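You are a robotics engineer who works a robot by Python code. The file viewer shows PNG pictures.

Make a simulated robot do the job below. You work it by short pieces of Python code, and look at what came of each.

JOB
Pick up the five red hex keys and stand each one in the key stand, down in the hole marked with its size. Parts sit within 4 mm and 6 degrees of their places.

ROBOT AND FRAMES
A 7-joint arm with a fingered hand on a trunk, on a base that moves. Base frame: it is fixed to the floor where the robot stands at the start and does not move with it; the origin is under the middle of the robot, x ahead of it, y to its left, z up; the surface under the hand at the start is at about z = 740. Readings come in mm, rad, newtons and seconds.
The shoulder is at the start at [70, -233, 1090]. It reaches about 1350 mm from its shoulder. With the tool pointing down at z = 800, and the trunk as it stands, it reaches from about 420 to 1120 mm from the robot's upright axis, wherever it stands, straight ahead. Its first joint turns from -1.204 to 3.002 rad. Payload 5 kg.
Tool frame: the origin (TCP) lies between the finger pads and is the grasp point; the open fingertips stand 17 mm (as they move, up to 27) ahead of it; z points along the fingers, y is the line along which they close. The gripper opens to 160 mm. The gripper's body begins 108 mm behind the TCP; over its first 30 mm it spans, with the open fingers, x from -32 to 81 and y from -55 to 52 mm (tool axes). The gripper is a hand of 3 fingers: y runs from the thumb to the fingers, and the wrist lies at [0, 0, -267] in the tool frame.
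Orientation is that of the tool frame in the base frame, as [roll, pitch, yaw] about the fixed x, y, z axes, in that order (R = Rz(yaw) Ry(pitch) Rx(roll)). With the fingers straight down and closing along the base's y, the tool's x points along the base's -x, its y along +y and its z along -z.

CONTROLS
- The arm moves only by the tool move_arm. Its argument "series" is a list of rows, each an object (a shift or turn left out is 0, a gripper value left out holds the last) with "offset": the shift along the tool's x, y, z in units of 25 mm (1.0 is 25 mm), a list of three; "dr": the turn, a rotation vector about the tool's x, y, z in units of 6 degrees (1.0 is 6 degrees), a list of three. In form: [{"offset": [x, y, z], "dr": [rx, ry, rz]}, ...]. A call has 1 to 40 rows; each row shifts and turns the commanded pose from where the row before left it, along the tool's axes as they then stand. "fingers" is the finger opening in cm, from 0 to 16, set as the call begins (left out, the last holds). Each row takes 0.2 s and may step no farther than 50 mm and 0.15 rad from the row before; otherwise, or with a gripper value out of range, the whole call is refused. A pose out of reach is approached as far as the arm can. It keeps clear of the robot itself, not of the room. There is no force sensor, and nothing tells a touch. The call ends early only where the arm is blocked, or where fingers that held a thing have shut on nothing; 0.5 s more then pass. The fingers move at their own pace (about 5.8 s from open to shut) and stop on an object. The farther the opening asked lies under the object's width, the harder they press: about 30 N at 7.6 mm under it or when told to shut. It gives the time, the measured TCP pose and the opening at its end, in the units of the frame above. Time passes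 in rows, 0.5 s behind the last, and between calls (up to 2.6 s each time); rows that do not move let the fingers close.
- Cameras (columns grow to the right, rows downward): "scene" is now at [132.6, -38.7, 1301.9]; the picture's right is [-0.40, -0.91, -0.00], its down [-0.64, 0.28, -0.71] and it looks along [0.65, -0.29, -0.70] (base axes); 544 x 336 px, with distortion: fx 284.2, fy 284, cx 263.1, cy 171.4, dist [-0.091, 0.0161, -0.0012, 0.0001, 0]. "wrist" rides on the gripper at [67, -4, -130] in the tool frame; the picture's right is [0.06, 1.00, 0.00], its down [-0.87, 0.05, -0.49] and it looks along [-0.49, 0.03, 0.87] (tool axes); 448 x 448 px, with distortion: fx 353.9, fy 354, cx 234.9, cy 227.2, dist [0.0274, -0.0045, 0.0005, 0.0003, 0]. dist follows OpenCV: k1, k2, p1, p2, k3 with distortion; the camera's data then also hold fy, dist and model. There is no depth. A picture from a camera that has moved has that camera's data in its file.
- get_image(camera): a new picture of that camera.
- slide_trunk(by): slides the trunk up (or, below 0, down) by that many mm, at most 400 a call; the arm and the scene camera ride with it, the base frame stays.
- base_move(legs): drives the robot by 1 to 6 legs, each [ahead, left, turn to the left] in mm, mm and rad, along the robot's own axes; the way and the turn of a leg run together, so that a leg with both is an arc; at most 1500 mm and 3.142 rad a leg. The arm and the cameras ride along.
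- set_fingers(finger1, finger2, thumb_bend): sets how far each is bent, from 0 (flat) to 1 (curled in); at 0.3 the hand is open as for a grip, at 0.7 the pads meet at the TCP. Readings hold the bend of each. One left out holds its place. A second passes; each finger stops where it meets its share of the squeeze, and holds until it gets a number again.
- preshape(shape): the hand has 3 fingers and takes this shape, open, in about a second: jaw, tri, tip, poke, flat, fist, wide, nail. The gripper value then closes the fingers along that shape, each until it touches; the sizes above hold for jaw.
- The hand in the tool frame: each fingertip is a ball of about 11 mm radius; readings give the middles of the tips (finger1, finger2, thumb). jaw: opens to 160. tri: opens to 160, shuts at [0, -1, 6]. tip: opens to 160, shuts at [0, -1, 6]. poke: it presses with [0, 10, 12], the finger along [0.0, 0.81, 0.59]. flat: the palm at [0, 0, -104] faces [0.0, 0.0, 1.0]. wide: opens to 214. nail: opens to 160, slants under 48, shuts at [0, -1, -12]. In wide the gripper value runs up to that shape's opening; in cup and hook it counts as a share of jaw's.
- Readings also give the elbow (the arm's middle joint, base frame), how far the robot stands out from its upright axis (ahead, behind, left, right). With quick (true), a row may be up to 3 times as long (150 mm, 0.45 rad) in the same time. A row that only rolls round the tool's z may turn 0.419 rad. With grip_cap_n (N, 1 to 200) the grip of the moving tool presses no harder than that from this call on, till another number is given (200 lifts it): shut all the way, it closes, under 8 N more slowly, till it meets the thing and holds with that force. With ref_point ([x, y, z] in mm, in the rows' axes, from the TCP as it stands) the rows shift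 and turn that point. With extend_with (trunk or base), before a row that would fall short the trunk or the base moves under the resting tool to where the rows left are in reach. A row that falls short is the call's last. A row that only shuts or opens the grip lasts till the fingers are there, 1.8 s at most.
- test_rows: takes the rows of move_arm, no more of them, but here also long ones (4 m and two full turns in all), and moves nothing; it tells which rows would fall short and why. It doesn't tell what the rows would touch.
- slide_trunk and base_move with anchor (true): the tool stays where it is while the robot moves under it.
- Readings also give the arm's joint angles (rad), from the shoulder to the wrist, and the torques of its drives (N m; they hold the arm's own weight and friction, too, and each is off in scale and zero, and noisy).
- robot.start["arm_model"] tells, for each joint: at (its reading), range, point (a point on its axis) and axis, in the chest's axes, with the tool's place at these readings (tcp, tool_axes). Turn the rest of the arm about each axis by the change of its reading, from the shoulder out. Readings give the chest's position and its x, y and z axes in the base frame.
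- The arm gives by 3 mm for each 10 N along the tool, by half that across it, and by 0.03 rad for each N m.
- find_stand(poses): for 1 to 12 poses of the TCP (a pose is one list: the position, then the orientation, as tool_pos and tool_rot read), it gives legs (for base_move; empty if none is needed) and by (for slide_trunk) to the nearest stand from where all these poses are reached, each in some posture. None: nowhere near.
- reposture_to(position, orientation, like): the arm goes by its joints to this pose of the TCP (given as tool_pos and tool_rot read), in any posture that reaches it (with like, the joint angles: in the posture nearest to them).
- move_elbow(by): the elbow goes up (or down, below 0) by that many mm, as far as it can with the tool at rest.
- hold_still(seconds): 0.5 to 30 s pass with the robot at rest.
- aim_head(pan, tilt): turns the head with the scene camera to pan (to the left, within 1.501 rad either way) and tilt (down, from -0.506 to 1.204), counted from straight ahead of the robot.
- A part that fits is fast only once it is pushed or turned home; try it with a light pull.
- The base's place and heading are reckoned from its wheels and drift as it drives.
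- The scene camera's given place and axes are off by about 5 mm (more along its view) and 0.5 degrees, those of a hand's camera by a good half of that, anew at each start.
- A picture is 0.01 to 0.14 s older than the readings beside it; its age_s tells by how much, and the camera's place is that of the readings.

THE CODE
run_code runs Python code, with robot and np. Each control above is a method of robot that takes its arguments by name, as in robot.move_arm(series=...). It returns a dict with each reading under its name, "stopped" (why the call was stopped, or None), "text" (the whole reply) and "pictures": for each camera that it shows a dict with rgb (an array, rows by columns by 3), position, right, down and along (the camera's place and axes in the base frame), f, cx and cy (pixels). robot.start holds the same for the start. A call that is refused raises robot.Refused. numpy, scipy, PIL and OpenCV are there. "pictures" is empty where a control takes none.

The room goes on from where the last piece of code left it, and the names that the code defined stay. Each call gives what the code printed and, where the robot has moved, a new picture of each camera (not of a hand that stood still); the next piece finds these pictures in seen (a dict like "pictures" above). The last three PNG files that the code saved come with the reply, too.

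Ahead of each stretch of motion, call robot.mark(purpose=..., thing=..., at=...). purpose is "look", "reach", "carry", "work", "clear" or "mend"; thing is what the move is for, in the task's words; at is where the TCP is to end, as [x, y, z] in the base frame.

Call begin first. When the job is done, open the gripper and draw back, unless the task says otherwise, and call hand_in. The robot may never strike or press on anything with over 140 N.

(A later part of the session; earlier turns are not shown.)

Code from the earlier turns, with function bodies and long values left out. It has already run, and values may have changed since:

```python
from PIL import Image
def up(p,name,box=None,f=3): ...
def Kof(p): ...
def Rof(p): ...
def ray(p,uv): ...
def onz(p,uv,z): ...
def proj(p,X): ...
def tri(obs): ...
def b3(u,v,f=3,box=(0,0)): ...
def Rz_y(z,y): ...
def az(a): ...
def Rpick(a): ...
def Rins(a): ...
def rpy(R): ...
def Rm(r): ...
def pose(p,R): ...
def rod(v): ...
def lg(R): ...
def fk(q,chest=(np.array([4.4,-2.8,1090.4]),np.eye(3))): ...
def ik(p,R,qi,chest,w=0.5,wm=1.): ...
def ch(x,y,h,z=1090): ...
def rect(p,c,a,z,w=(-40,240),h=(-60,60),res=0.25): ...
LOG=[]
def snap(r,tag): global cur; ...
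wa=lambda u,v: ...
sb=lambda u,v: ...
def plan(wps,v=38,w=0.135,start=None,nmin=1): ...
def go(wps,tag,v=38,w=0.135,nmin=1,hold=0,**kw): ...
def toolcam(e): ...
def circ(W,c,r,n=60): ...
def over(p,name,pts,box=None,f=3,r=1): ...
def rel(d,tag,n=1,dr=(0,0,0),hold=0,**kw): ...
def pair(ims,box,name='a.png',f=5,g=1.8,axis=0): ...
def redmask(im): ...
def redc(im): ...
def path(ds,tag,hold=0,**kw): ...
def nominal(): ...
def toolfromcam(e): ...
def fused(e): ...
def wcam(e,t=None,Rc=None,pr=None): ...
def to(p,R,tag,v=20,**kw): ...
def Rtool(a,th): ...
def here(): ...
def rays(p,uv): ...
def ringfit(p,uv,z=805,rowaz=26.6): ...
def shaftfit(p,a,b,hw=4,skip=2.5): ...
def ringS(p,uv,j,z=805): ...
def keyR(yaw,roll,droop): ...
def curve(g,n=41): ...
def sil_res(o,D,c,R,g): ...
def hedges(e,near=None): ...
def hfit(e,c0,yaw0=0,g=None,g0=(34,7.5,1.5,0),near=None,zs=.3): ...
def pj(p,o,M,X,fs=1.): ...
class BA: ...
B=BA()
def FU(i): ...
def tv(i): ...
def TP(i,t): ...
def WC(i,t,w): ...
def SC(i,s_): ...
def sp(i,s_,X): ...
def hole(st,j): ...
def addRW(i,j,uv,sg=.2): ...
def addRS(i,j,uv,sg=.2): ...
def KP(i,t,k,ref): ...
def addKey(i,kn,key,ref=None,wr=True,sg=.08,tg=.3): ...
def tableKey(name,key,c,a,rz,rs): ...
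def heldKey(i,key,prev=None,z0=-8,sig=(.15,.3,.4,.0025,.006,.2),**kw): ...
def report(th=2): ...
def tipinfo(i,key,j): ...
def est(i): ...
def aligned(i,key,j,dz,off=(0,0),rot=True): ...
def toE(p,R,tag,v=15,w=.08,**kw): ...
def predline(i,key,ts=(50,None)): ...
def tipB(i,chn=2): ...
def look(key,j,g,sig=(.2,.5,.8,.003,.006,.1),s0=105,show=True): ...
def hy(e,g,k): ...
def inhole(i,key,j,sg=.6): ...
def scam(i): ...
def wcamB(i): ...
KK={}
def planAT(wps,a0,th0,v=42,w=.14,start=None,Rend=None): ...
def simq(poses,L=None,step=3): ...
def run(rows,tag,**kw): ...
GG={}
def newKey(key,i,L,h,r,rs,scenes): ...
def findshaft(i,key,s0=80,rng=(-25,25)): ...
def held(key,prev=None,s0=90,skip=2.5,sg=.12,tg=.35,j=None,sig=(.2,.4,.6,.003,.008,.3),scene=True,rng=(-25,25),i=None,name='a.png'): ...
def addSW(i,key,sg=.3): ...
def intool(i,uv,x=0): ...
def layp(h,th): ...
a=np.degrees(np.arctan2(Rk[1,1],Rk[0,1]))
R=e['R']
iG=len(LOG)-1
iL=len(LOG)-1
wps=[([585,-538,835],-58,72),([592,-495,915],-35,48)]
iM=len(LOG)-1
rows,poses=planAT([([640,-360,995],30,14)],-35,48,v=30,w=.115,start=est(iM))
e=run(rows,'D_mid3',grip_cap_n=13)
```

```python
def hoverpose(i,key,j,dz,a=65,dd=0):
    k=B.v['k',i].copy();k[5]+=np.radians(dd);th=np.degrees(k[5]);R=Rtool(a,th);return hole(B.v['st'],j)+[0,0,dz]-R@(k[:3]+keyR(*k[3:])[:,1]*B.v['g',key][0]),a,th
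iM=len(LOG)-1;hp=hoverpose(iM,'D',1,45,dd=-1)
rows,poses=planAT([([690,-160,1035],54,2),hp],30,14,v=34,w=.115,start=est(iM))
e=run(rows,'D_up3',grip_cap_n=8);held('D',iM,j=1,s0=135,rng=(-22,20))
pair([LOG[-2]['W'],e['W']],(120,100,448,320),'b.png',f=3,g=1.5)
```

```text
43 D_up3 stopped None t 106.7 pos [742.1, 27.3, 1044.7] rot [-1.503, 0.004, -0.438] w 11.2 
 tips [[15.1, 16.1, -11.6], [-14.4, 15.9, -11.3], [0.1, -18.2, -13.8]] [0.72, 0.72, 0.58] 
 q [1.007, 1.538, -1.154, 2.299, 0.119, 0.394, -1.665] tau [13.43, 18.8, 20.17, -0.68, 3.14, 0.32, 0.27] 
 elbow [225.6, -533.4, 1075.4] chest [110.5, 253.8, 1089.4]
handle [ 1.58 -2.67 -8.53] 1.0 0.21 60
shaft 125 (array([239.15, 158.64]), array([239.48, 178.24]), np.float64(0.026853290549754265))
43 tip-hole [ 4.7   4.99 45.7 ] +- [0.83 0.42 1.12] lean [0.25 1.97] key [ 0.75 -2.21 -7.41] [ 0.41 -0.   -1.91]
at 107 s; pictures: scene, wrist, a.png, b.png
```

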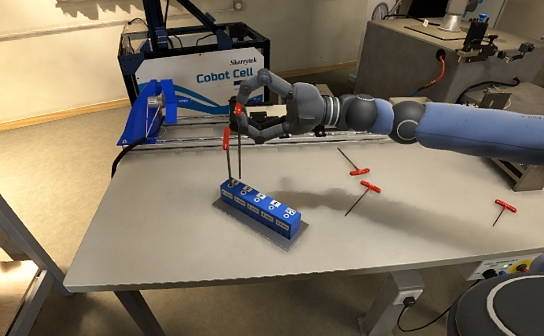

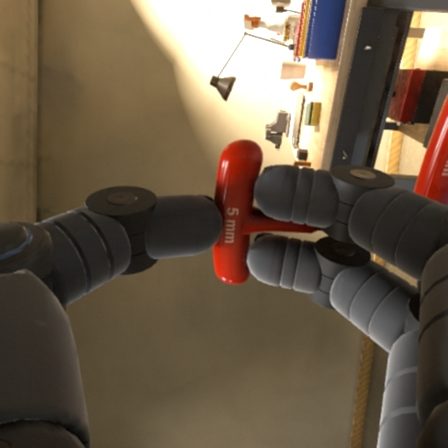

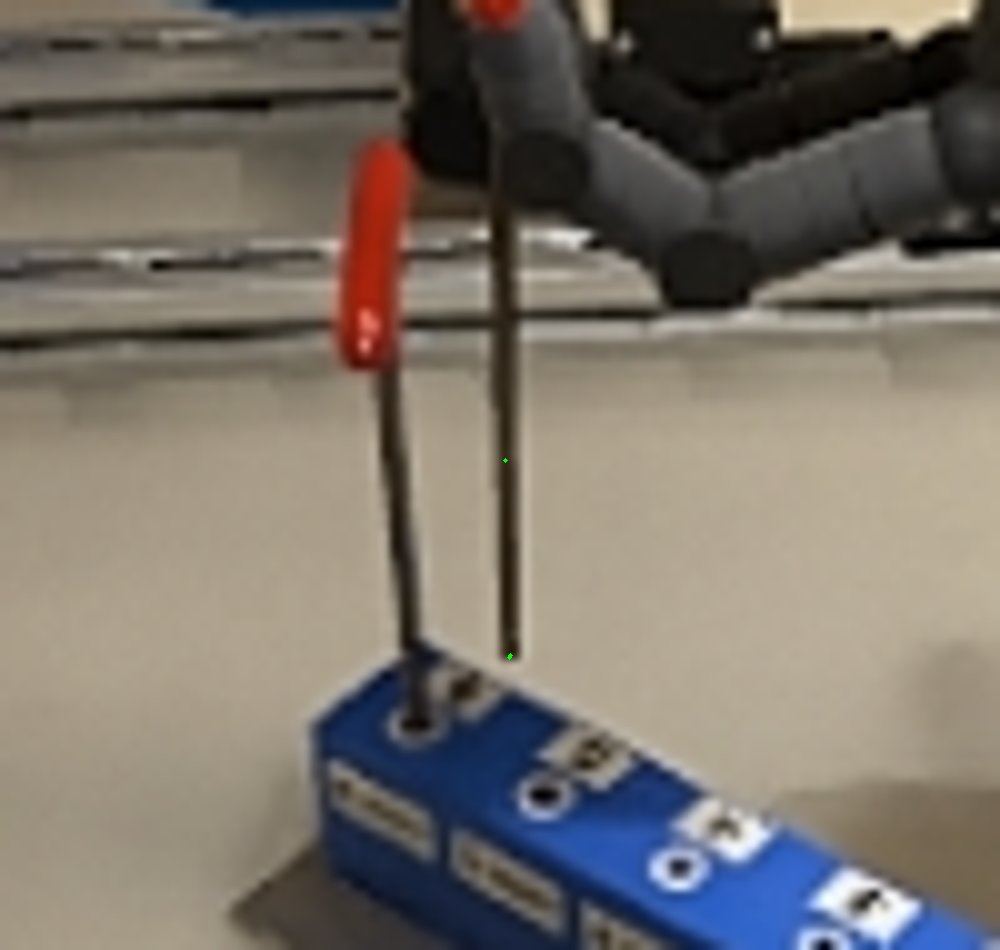

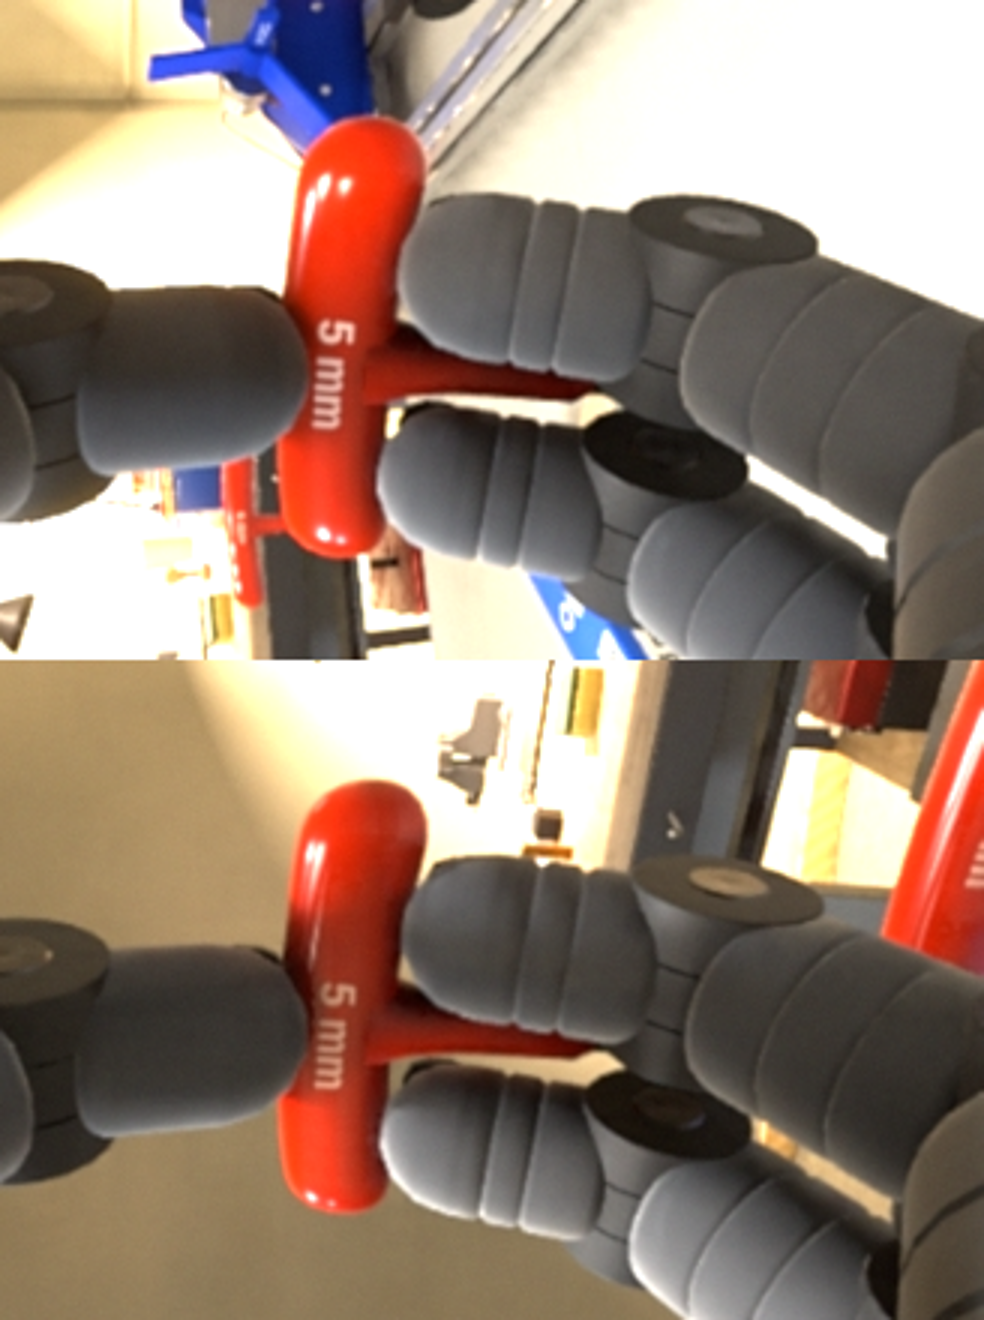

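```python
def near(key,j,hi=42):
    # measure with the part of the shaft that has the table behind it
    i=len(LOG)-1;e=LOG[i];k=B.v['k',i-1].copy();x,sd,n=hfit(e,k[:3].copy(),g=GG[key],zs=3);print('handle',x[:3],np.degrees(x[3]).round(2))
    tv(i);B.var(('k',i),[0,-2,-7.5,0,0,0],[3,3,3,.05,.03,.5]);B.v['k',i]=k
    B.F['walk',i]=([('k',i),('k',i-1)],lambda a,b:(a-b)/np.array([.1,.3,.3,.001,.003,.03]))
    c,R=KP(i,B.v['t',i],k,None);s1=min(c[2]-B.v['st'][2]-hi,B.v['g',key][0]-4);s0=max(S0MIN,c[2]-935)
    if s1-s0>14:
        a,b=predline(i,key,(s0,s1));a2,b2,sd=shaftfit(e['S'],a,b,hw=3.2,skip=0);t=(b2-a2)/np.linalg.norm(b2-a2);b2=a2+t*((b-a2)@t)
        def f2(t,s_,k):
            c,R=KP(i,t,k,None);u=sp(i,s_,[c+R[:,1]*s0,c+R[:,1]*s1]);d=(u[1]-u[0])/np.linalg.norm(u[1]-u[0]);n_=np.array([-d[1],d[0]]);return np.r_[(u[0]-a2)@n_,(u[1]-b2)@n_]/.13
        B.F['sh',i]=([('t',i),'s',('k',i)],f2)
    else:print('no shaft')
    addKey(i,('k',i),key);vs,f=B.F['hw',i];B.F['hw',i]=(vs,lambda *a:f(*a)*np.array([.25,.25,.5,.5]))
    for jj in range(j+1,5):addRS(i,jj,ringS(e['S'],sp(i,B.v['s'],hole(B.v['st'],jj))[0],jj)[0],.3)
    B.solve(2);r=tipinfo(i,key,j)
    h=sp(i,B.v['s'],hole(B.v['st'],j))[0];u,v=int(h[0]),int(h[1]);L=B.v['g',key][0]
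    over(e['S'],'a.png',np.vstack([predline(i,key,(L-75,L-50,L-25,None)),h]),(u-22,v-32,u+22,v+10),22,2)
    pair([LOG[-2]['W'],e['W']],(170,125,370,295),'b.png',f=3,g=1.4,axis=1)
    return r
S0MIN=62
e=toE(*aligned(43,'D',1,4),'D_al');r=near('D',1)
```

```text
44 D_al stopped None t 108.3 pos [736.4, 28.4, 1004.1] rot [-1.537, -0.007, -0.438] w 11.2 
 tips [[15.1, 16.1, -11.6], [-14.4, 15.9, -11.3], [0.1, -18.2, -13.8]] [0.72, 0.72, 0.58] 
 q [0.963, 1.538, -1.18, 2.3, 0.113, 0.393, -1.74] tau [13.93, 20.8, 20.74, 0.36, 3.24, 0.54, 0.22] 
 elbow [224.4, -535.0, 1070.5] chest [110.4, 253.9, 1089.4]
 fused [ 737.21   28.13 1004.  ] err [-1.52 -0.13  0.84] [0.33 0.47 0.01]
handle [ 0.48 -2.79 -7.19] 0.84
44 tip-hole [-0.3   2.61  4.91] +- [0.9  0.52 1.17] lean [0.42 1.02] key [ 0.83 -2.28 -7.88] [ 0.43  0.05 -0.81]
at 108 s; pictures: scene, wrist, a.png, b.png
```

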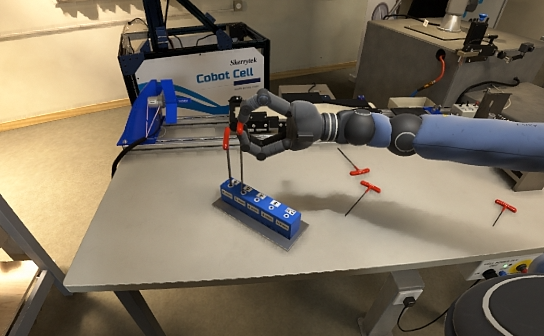

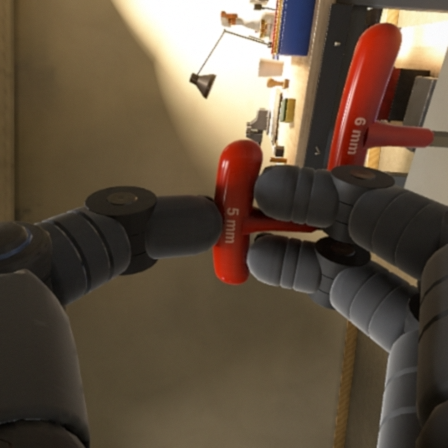

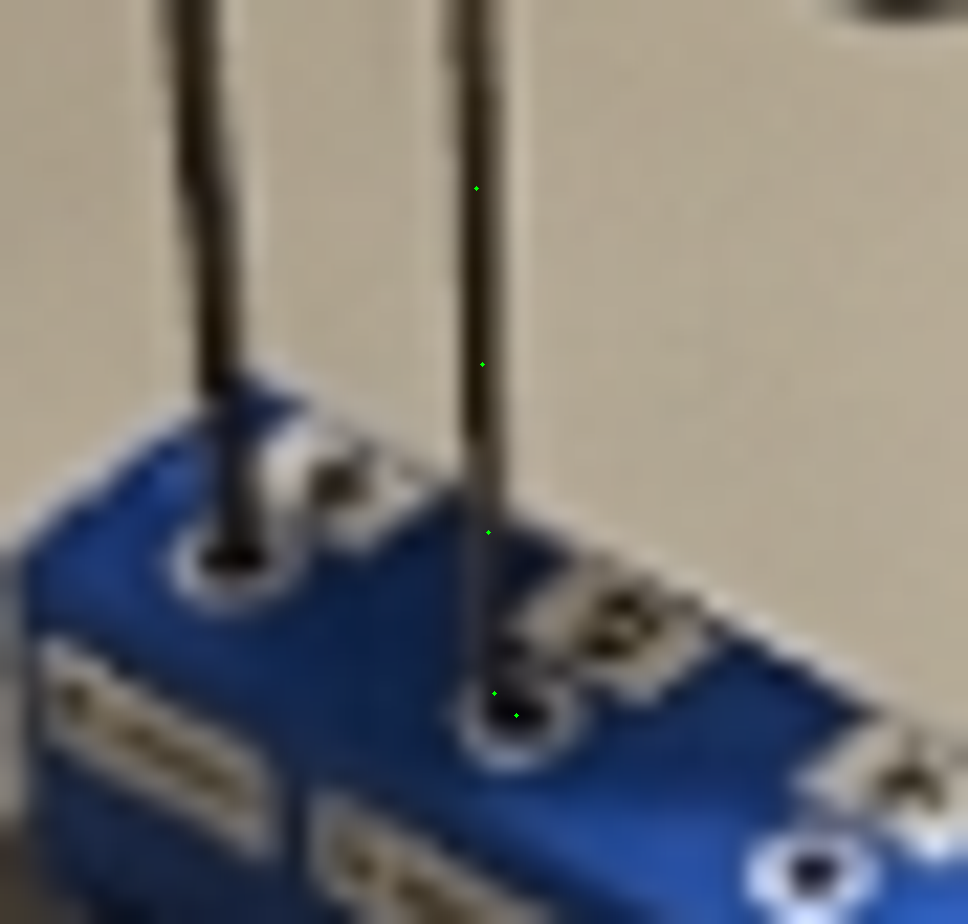

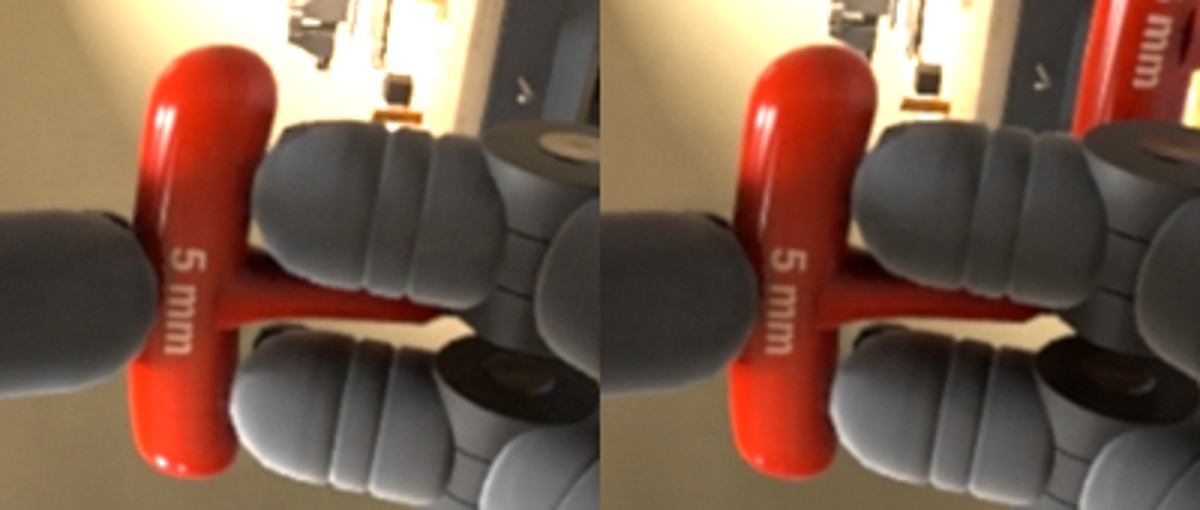

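```python
e=path([[.3,-2.6,-2],[0,0,-1.7]],'D_al2');r=near('D',1)
```

```text
45 D_al2 stopped None t 109.2 pos [737.4, 27.1, 1000.3] rot [-1.539, -0.007, -0.439] w 11.2 
 tips [[15.1, 16.1, -11.6], [-14.4, 15.9, -11.3], [0.1, -18.2, -13.8]] [0.72, 0.72, 0.58] 
 q [0.958, 1.539, -1.182, 2.297, 0.119, 0.4, -1.745] tau [12.65, 20.77, 20.37, 0.87, 3.41, 0.43, 0.2] 
 elbow [222.9, -533.1, 1070.0] chest [110.4, 253.9, 1089.4]
 cam [ 743.1 -120.7 1001.6] [  67.99   -5.   -131.27]
handle [ 1.04 -2.75 -7.91] 0.91
45 tip-hole [0.15 0.01 1.58] +- [0.9  0.53 1.18] lean [0.38 1.06] key [ 0.95 -2.31 -8.36] [ 0.45  0.09 -0.73]
at 109 s; pictures: scene, wrist, a.png, b.png
```

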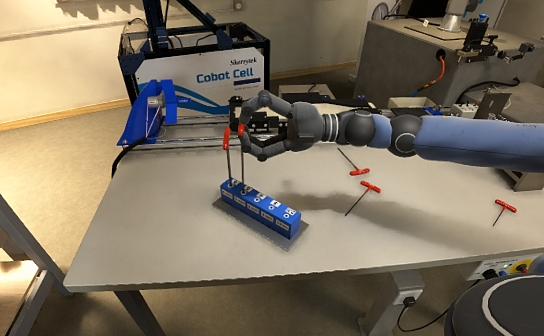

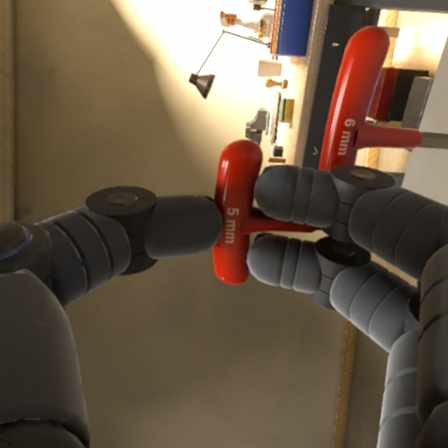

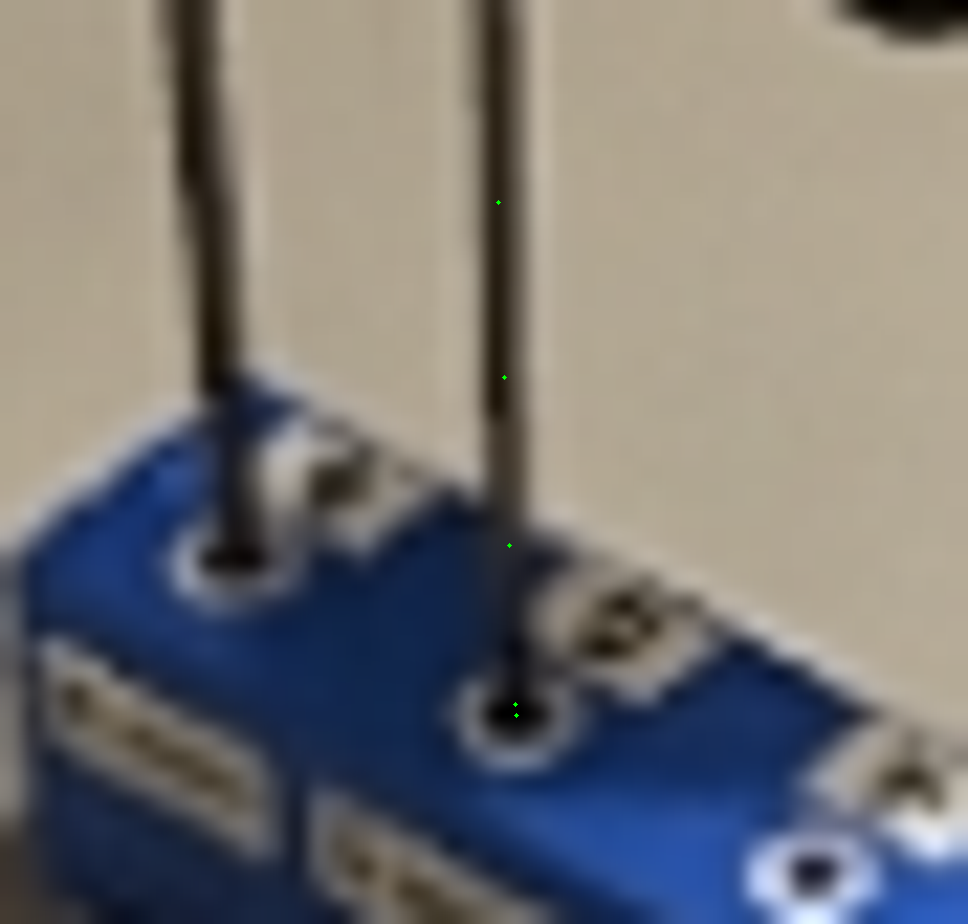

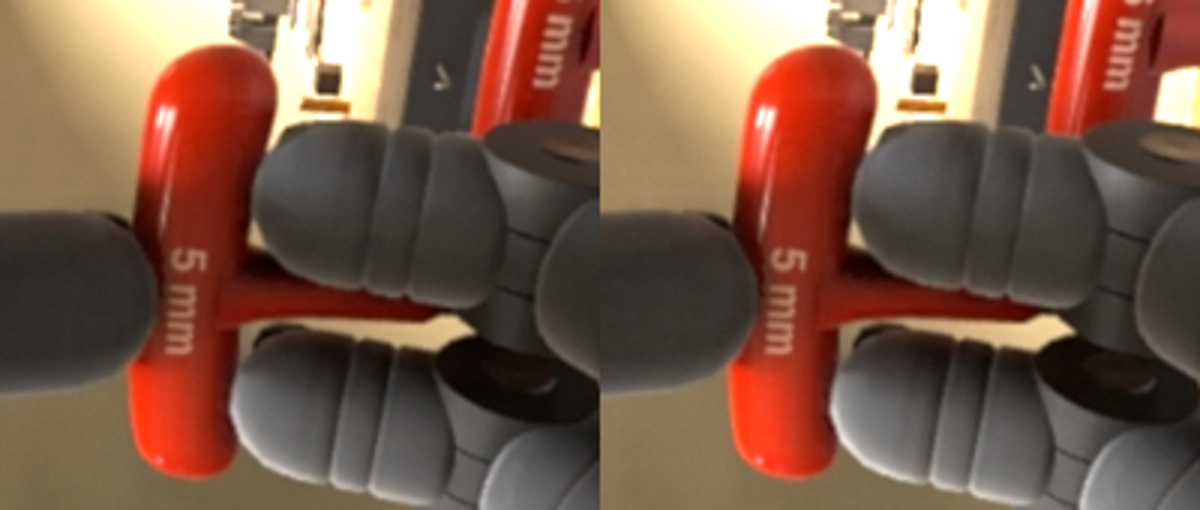

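```python
e=path([[0,0,-2.2],[0,0,-2.2]],'D_in1');r=near('D',1)
```

```text
46 D_in1 stopped None t 110.1 pos [737.7, 26.1, 996.3] rot [-1.539, -0.007, -0.439] w 11.2 
 tips [[15.1, 16.1, -11.6], [-14.4, 15.9, -11.3], [0.1, -18.2, -13.8]] [0.72, 0.72, 0.58] 
 q [0.951, 1.538, -1.187, 2.295, 0.122, 0.4, -1.752] tau [13.13, 20.52, 20.3, 0.66, 3.34, 0.46, 0.19] 
 elbow [223.8, -532.2, 1071.7] chest [110.3, 253.9, 1089.4]
 cam [ 741.1 -119.9  996.6] [  65.13   -4.   -130.65]
handle [ 1.12 -2.72 -8.45] 0.85
46 tip-hole [-0.16  0.75 -2.98] +- [0.91 0.55 1.18] lean [0.55 1.31] key [ 0.96 -2.29 -8.53] [ 0.46  0.09 -0.43]
at 110 s; pictures: scene, wrist, a.png, b.png
```

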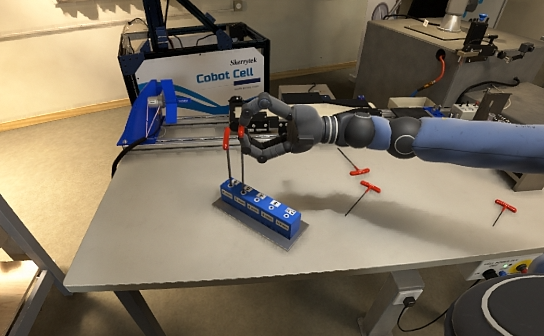

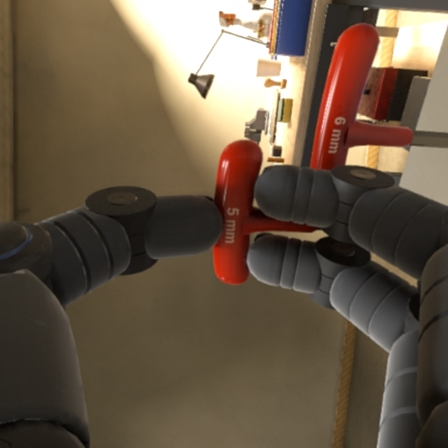

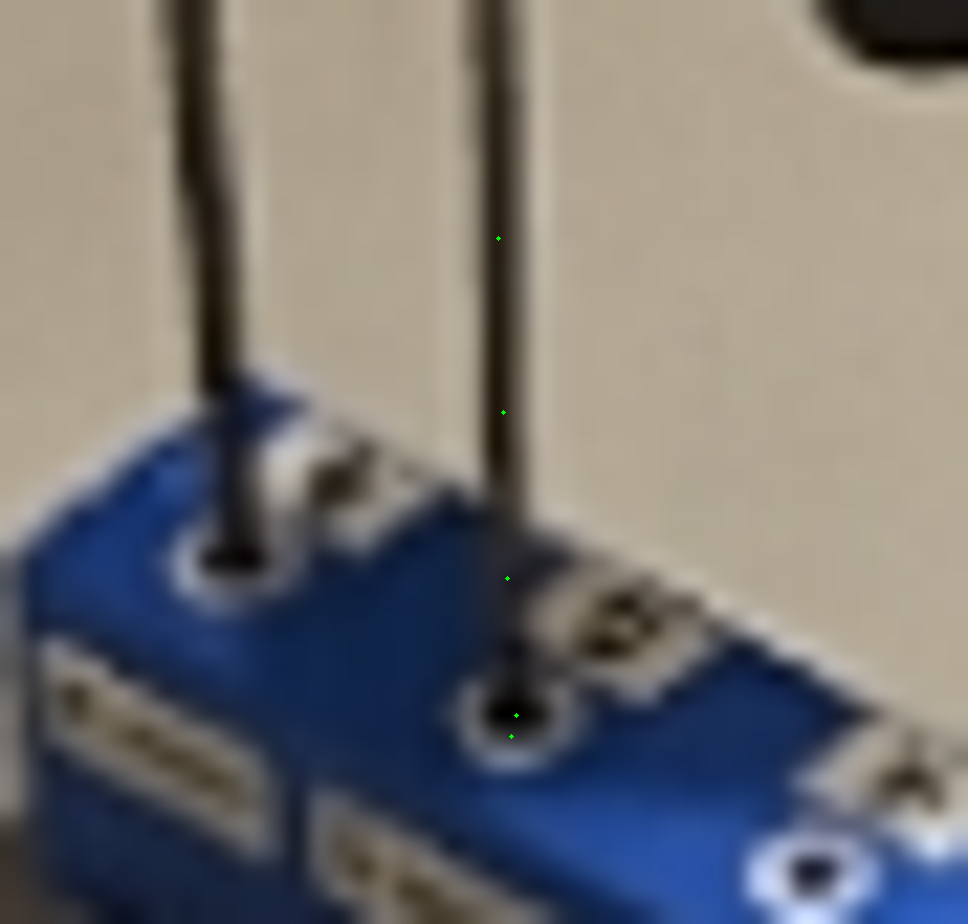

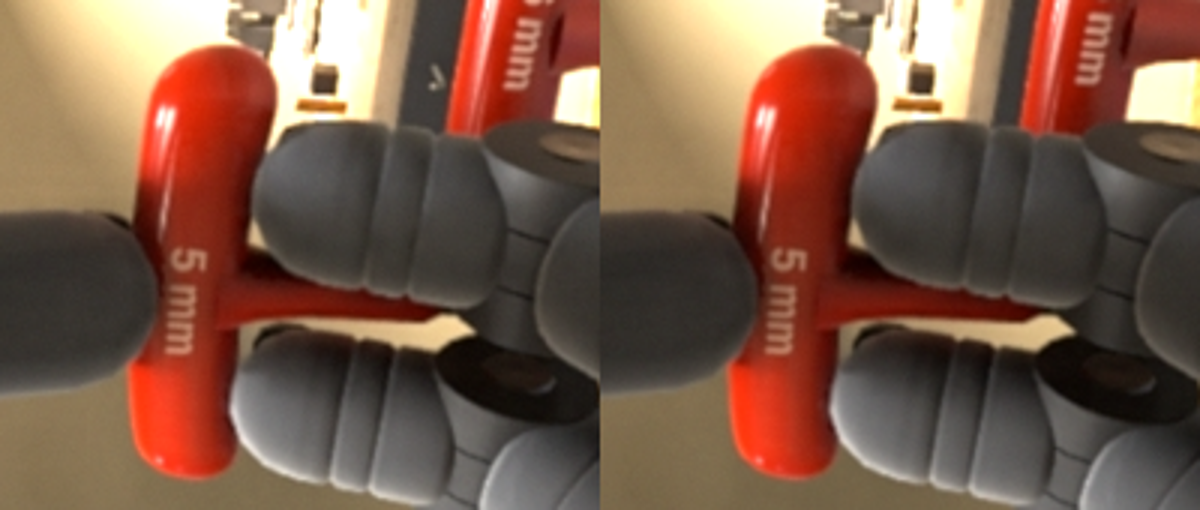

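```python
def sink(key,j,final=-49):
    i=len(LOG)-1;t0=LOG[i]['r']['joint torques'][4];pe,Re=aligned(i,key,j,final);p1,R1=aligned(i,key,j,-8.5)
    e=toE(p1,R1,key+'_in2',v=6);r=near(key,j)
    if r[2]>-6.5 or e['r']['joint torques'][4]<t0-.6:print('blocked?');return e
    inhole(i,key,j);inhole(i+1,key,j);B.solve(2)
    pe,Re=aligned(i+1,key,j,final);e=toE(pe,Re,key+'_in3',v=10);near(key,j);return e
e=sink('D',1)
```

```text
47 D_in2 stopped None t 111.2 pos [739.0, 28.7, 990.5] rot [-1.565, -0.009, -0.44] w 11.7 
 tips [[15.1, 16.1, -11.6], [-14.6, 16.5, -13.8], [-0.1, -16.9, -14.4]] [0.72, 0.73, 0.58] 
 q [0.958, 1.531, -1.178, 2.295, 0.084, 0.387, -1.759] tau [13.36, 21.66, 19.76, 0.11, 3.29, 0.63, 0.26] 
 elbow [226.2, -535.0, 1071.4] chest [110.4, 253.9, 1089.4]
 fused [739.33  28.7  990.91] err [ 0.32 -0.84  0.48] [-2.45 -0.11 -0.29]
handle [ 0.97 -2.59 -9.26] 1.16
47 tip-hole [ 0.71 -0.13 -8.07] +- [0.92 0.56 1.18] lean [0.13 0.16] key [ 0.85 -2.2  -8.52] [ 0.47  0.07 -0.11]
48 D_in3 stopped None t 112.9 pos [738.9, 29.6, 949.1] rot [-1.565, -0.009, -0.44] w 11.5 
 tips [[15.1, 16.1, -11.6], [-15.3, 15.9, -11.8], [-0.1, -16.9, -14.4]] [0.72, 0.72, 0.58] 
 q [0.902, 1.511, -1.213, 2.276, 0.119, 0.396, -1.831] tau [13.52, 22.57, 20.16, 2.71, 3.17, 0.49, 0.21] 
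 elbow [233.6, -534.7, 1055.2] chest [110.4, 253.9, 1089.4]
 fused [739.29  29.95 949.72] err [ 0.17  0.54 -0.24] [ 2.62 -2.12 -0.03]
handle [37.9  -4.68 -9.12] 0.67
48 tip-hole [  1.06   1.66 -48.11] +- [0.73 0.76 1.18] lean [0.28 0.6 ] key [ 1.14 -3.34 -8.73] [ 0.54 -0.04  0.33]
at 113 s; pictures: scene, wrist, a.png, b.png
```

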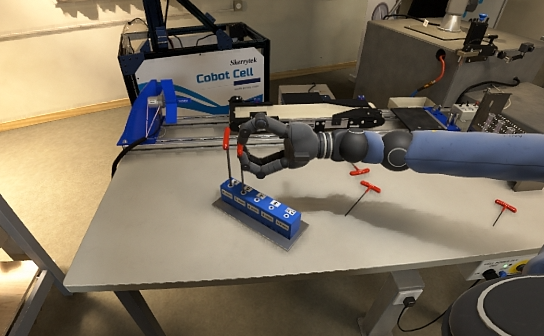

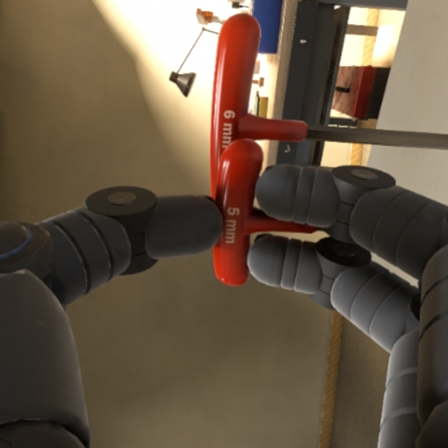

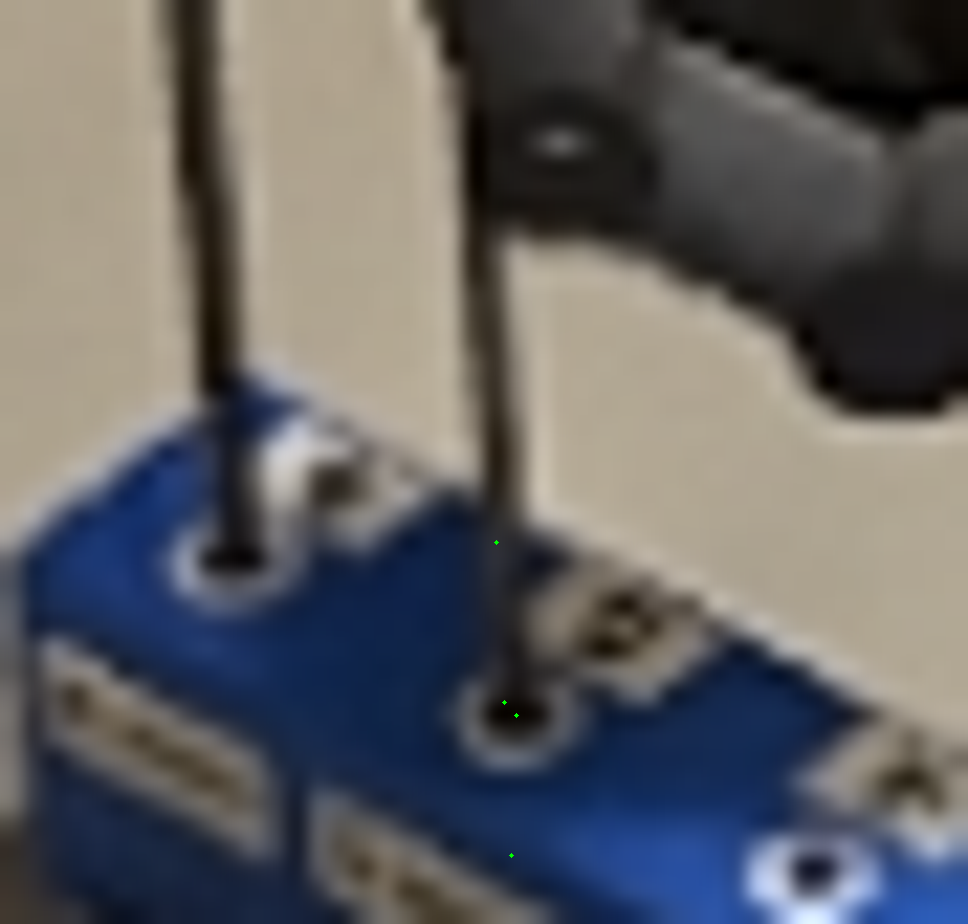

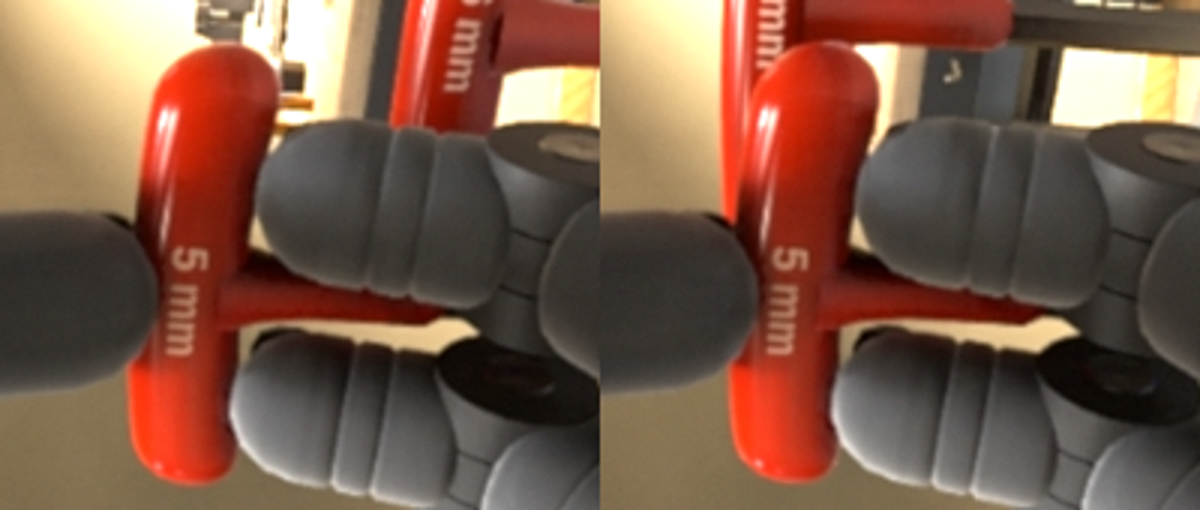

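```python
B.F.pop(('hw',48));B.F.pop(('sh',48));B.solve(2)
def bottom(key,d0,nmax=3):
    z0=fused(LOG[-1])[0][2];t0=LOG[-1]['r']['joint torques'][4]
    for n in range(nmax):
        e=path([[0,0,-3.3]],key+'_bot');print('depth',d0+z0-fused(e)[0][2])
        if e['r']['joint torques'][4]<t0-.6:return True
    return False
def release(key,name,a=65,dist=46,fingers=2.2):
    b=-az(a);robot.mark(purpose='clear',thing=name,at=[float(x) for x in here()[0]+b*dist])
    return path([[0,0,.3],[0,0,.3],b*2,b*8,b*16,b*(dist-26)],key+'_rel',fingers=fingers)
if bottom('D',-tipinfo(48,'D',1)[2]):e=release('D','5 mm red hex key')
up(LOG[-1]['S'],'a.png',(190,90,310,220),9)
```

```text
48 tip-hole [  0.58   1.06 -49.27] +- [2.58 5.33 1.21] lean [0.12 0.14] key [ 0.81 -2.19 -8.44] [ 0.48  0.05 -0.15]
49 D_bot stopped None t 113.6 pos [739.7, 29.8, 947.6] rot [-1.565, -0.009, -0.44] w 11.4 
 tips [[15.1, 16.1, -11.6], [-14.6, 14.2, -11.8], [0.4, -18.7, -12.7]] [0.72, 0.73, 0.58] 
 q [0.901, 1.51, -1.215, 2.274, 0.12, 0.398, -1.834] tau [11.18, 22.63, 17.75, 0.64, 1.66, 0.39, 0.17] 
 elbow [233.8, -532.2, 1057.2] chest [110.1, 254.0, 1089.5]
 cam [ 744.7 -115.5  952.3] [  66.45   -4.85 -129.3 ]
depth 51.404119923856115
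50 D_rel stopped None t 115.9 pos [719.4, -11.4, 947.0] rot [-1.567, -0.009, -0.44] w 21.3 
 tips [[14.9, 21.3, -12.1], [-15.0, 21.9, -11.2], [-0.3, -22.8, -13.3]] [0.7, 0.7, 0.55] 
 q [0.867, 1.599, -1.223, 2.265, 0.175, 0.487, -1.822] tau [11.59, 25.04, 20.45, 1.2, 3.11, 0.66, 0.24] 
 elbow [195.0, -534.8, 1085.3] chest [110.0, 253.8, 1089.4]
 cam [ 725.2 -157.8  952.4] [  67.65   -5.28 -129.97]
at 116 s; pictures: scene, wrist, a.png
```

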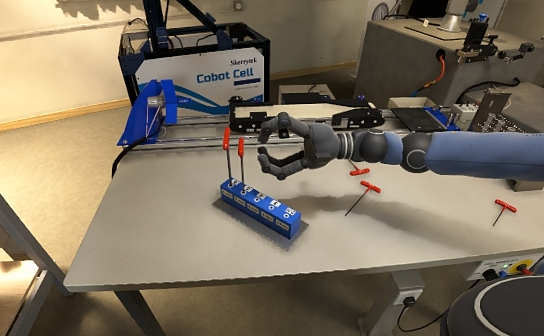

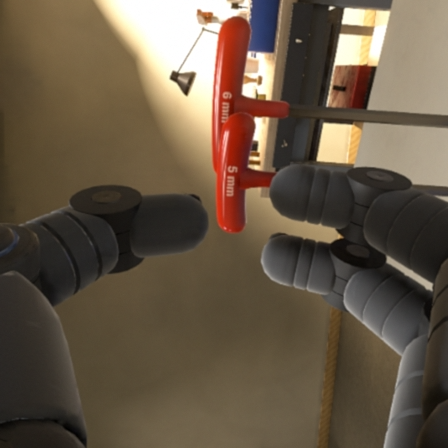

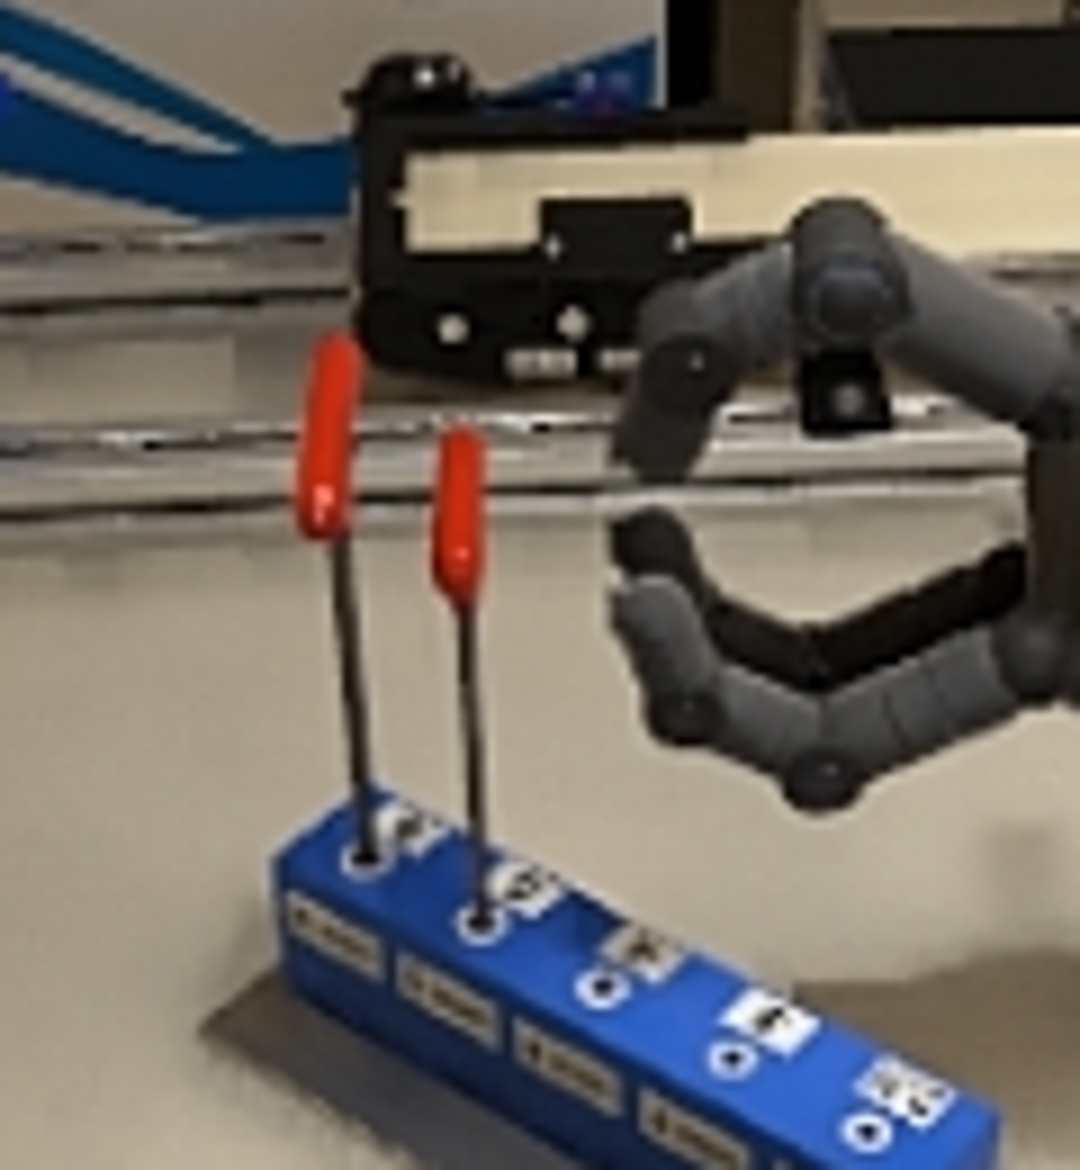

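```python
S=scam(14)
for k,L in(('B',143),('C',152),('E',115)):
    c,a=KK[k];a_,b_,_=shaftfit(LOG[14]['S'],proj(S,c+az(a)*50),proj(S,c+az(a)*L),hw=3.5);A_=onz(S,a_,743.7);B_=onz(S,b_,740.9);a=np.degrees(np.arctan2(*(B_-A_)[1::-1]));c=A_+az(a)*((c-A_)@az(a));c[2]=745.3;KK[k]=(c,a);print(k,c,a,np.linalg.norm(B_-c))
Image.fromarray(np.vstack([rect(w,*KK['B'],745.3,w=(-110,160),res=.25) for w in(wcamB(30),scam(43))])).save('a.png')
c,a=KK['B']
rows,poses=planAT([([725,-150,940],50,45),([735,-270,880],-30,88),(np.r_[c[:2],778],a-180,90)],65,0)
print(len(rows),robot.test_rows(series=rows[:40])['text']);simq(poses)
```

```text
B [ 715.38 -366.86  745.3 ] -9.361959820574427 147.35247005229076
C [ 649.4  -347.74  745.3 ] 111.0999778001781 147.5197545303294
E [ 401.13 -648.79  745.3 ] 103.06578043440825 106.06716225978137
40 every row is in reach
fingertips at the last pose, as now bent (base frame): [[740.0, -356.0, 790.0], [736.0, -386.0, 789.0], [694.0, -364.0, 791.0]]
0 [720. -12. 947.] [ 0.86  1.59 -1.22  2.25  0.18  0.49 -1.82] 0.0 wr [ 532. -310.  957.] el [ 196. -539. 1083.] 
3 [721. -60. 946.] [ 0.93  1.68 -1.09  2.25 -0.17  0.47 -1.78] 0.0 wr [ 528. -338. 1048.] el [ 159. -538. 1118.] 
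6 [ 724. -129.  942.] [ 1.01  1.67 -0.87  2.24 -0.74  0.37 -1.7 ] 0.0 wr [ 533. -334. 1162.] el [ 161. -538. 1123.] 
9 [ 727. -181.  933.] [ 1.15  1.5  -0.76  2.22 -1.31  0.19 -1.49] 0.0 wr [ 561. -295. 1231.] el [ 241. -535. 1087.] 
12 [ 730. -214.  919.] [ 2.15  1.38 -1.81  2.17 -1.47  0.13 -1.13] 0.1 wr [ 609. -248. 1256.] el [ 297. -521. 1160.] 
15 [ 733. -241.  902.] [ 2.42  1.22 -2.23  2.08 -1.47  0.19 -0.78] 0.0 wr [ 664. -227. 1255.] el [ 334. -495. 1240.] 
18 [ 735. -264.  885.] [ 2.44  1.15 -2.34  1.99 -1.47  0.26 -0.45] 0.0 wr [ 704. -238. 1241.] el [ 354. -480. 1264.] 
21 [ 735. -285.  868.] [ 2.43  1.16 -2.37  1.96 -1.47  0.26 -0.08] 0.0 wr [ 713. -259. 1225.] el [ 353. -483. 1257.] 
24 [ 734. -306.  852.] [ 2.41  1.18 -2.39  1.92 -1.47  0.24  0.28] 0.0 wr [ 719. -281. 1210.] el [ 348. -488. 1246.] 
27 [ 732. -324.  837.] [ 2.39  1.21 -2.39  1.9  -1.47  0.23  0.66] 0.0 wr [ 721. -302. 1195.] el [ 343. -494. 1233.] 
30 [ 729. -339.  821.] [ 2.37  1.24 -2.38  1.88 -1.47  0.21  1.03] 0.0 wr [ 720. -321. 1180.] el [ 336. -500. 1218.] 
33 [ 725. -352.  807.] [ 2.34  1.27 -2.37  1.87 -1.47  0.18  1.42] 0.0 wr [ 718. -336. 1166.] el [ 329. -505. 1204.] 
36 [ 721. -361.  792.] [ 2.31  1.29 -2.34  1.86 -1.47  0.16  1.82] 0.0 wr [ 714. -348. 1152.] el [ 322. -510. 1190.] 
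39 [ 716. -366.  780.] [ 2.27  1.31 -2.32  1.86 -1.47  0.14  2.17] 0.0 wr [ 710. -355. 1140.] el [ 317. -513. 1178.] 
40 [ 715. -367.  778.] [ 2.27  1.32 -2.31  1.86 -1.47  0.14  2.22] 0.0 wr [ 709. -356. 1138.] el [ 316. -514. 1177.]
at 116 s; pictures: scene, wrist, a.png
```

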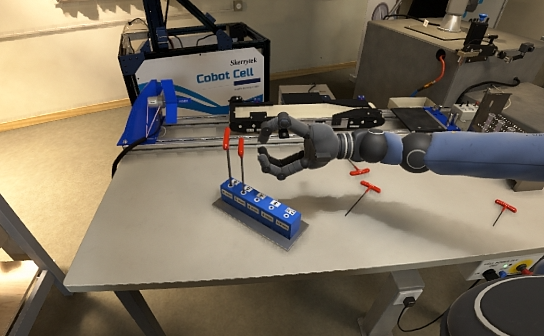

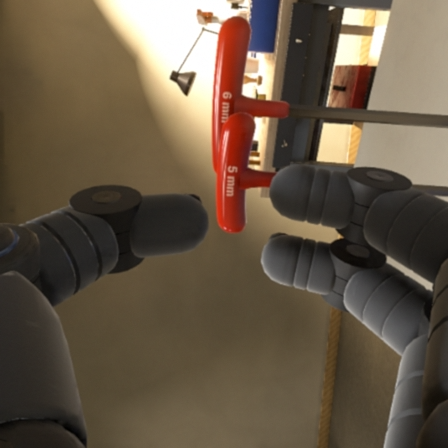

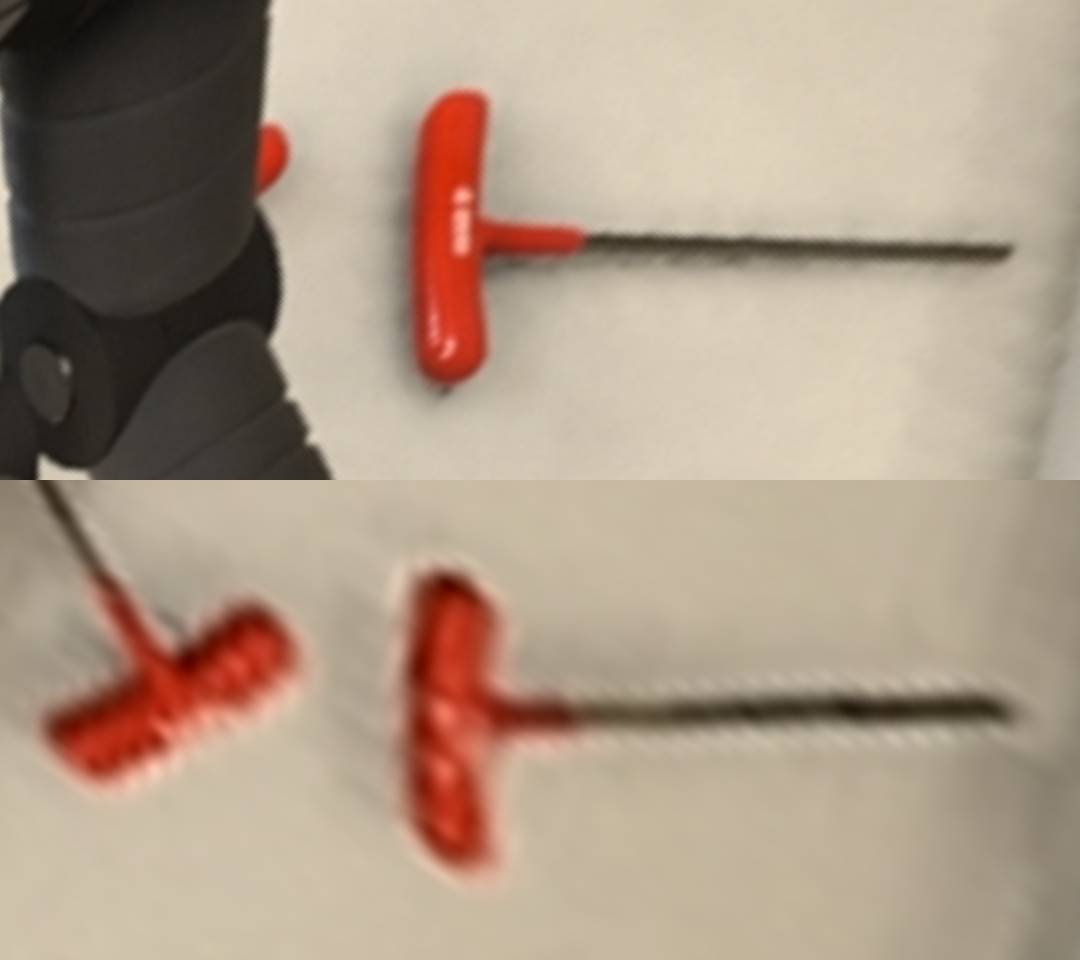

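```python
KK['B']=(KK['B'][0]+az(-10)*1.5,-10.2);c,a=KK['B']
rows,poses=planAT([([725,-150,940],50,45),([735,-270,880],-30,88),(np.r_[(c+az(a)*1.9)[:2],772],a-180,90)],65,0,w=.143)
robot.mark(purpose='reach',thing='4 mm red hex key',at=[float(c[0]),float(c[1]),738])
e=run(rows,'B_hover',fingers=1.9)
up(e['W'],'a.png',f=3)
c,a=newKey('B',len(LOG)-1,143,27,7,2.1,[14,43])
```

```text
51 B_hover stopped None t 125.8 pos [719.8, -368.6, 771.8] rot [3.141, 0.004, 1.396] w 19.1 
 tips [[14.8, 20.1, -11.5], [-14.6, 20.7, -11.9], [0.6, -22.5, -13.1]] [0.71, 0.71, 0.56] 
 q [2.304, 1.307, -2.365, 1.873, -1.445, 0.134, 2.241] tau [20.35, -32.35, 20.53, -4.94, -0.28, 0.25, 0.25] 
 elbow [318.4, -511.5, 1184.3] chest [111.0, 253.5, 1089.5]
[ 1.   -4.29 26.19  0.   -0.   28.02  7.    2.03  0.04] 0.09556857057457843 0.1841611405948928 126
w [ 0.24 -0.99 -1.9  -1.5  -1.05 -4.29] [0. 0. 0. 0. 0. 0.]
s [-0.06 -0.77  1.54 -3.49  8.12 -1.05 -0.68] [0. 0. 0. 0. 0. 0. 0.]
st [775.58  40.92 806.48  26.43  43.92] [0. 0. 0. 0. 0.]
zt [739.1] [0.]
{}
[ 716.68 -366.72  745.57] -9.646698642379766 [144.11  28.36   0.43]
at 126 s; pictures: scene, wrist, a.png
```

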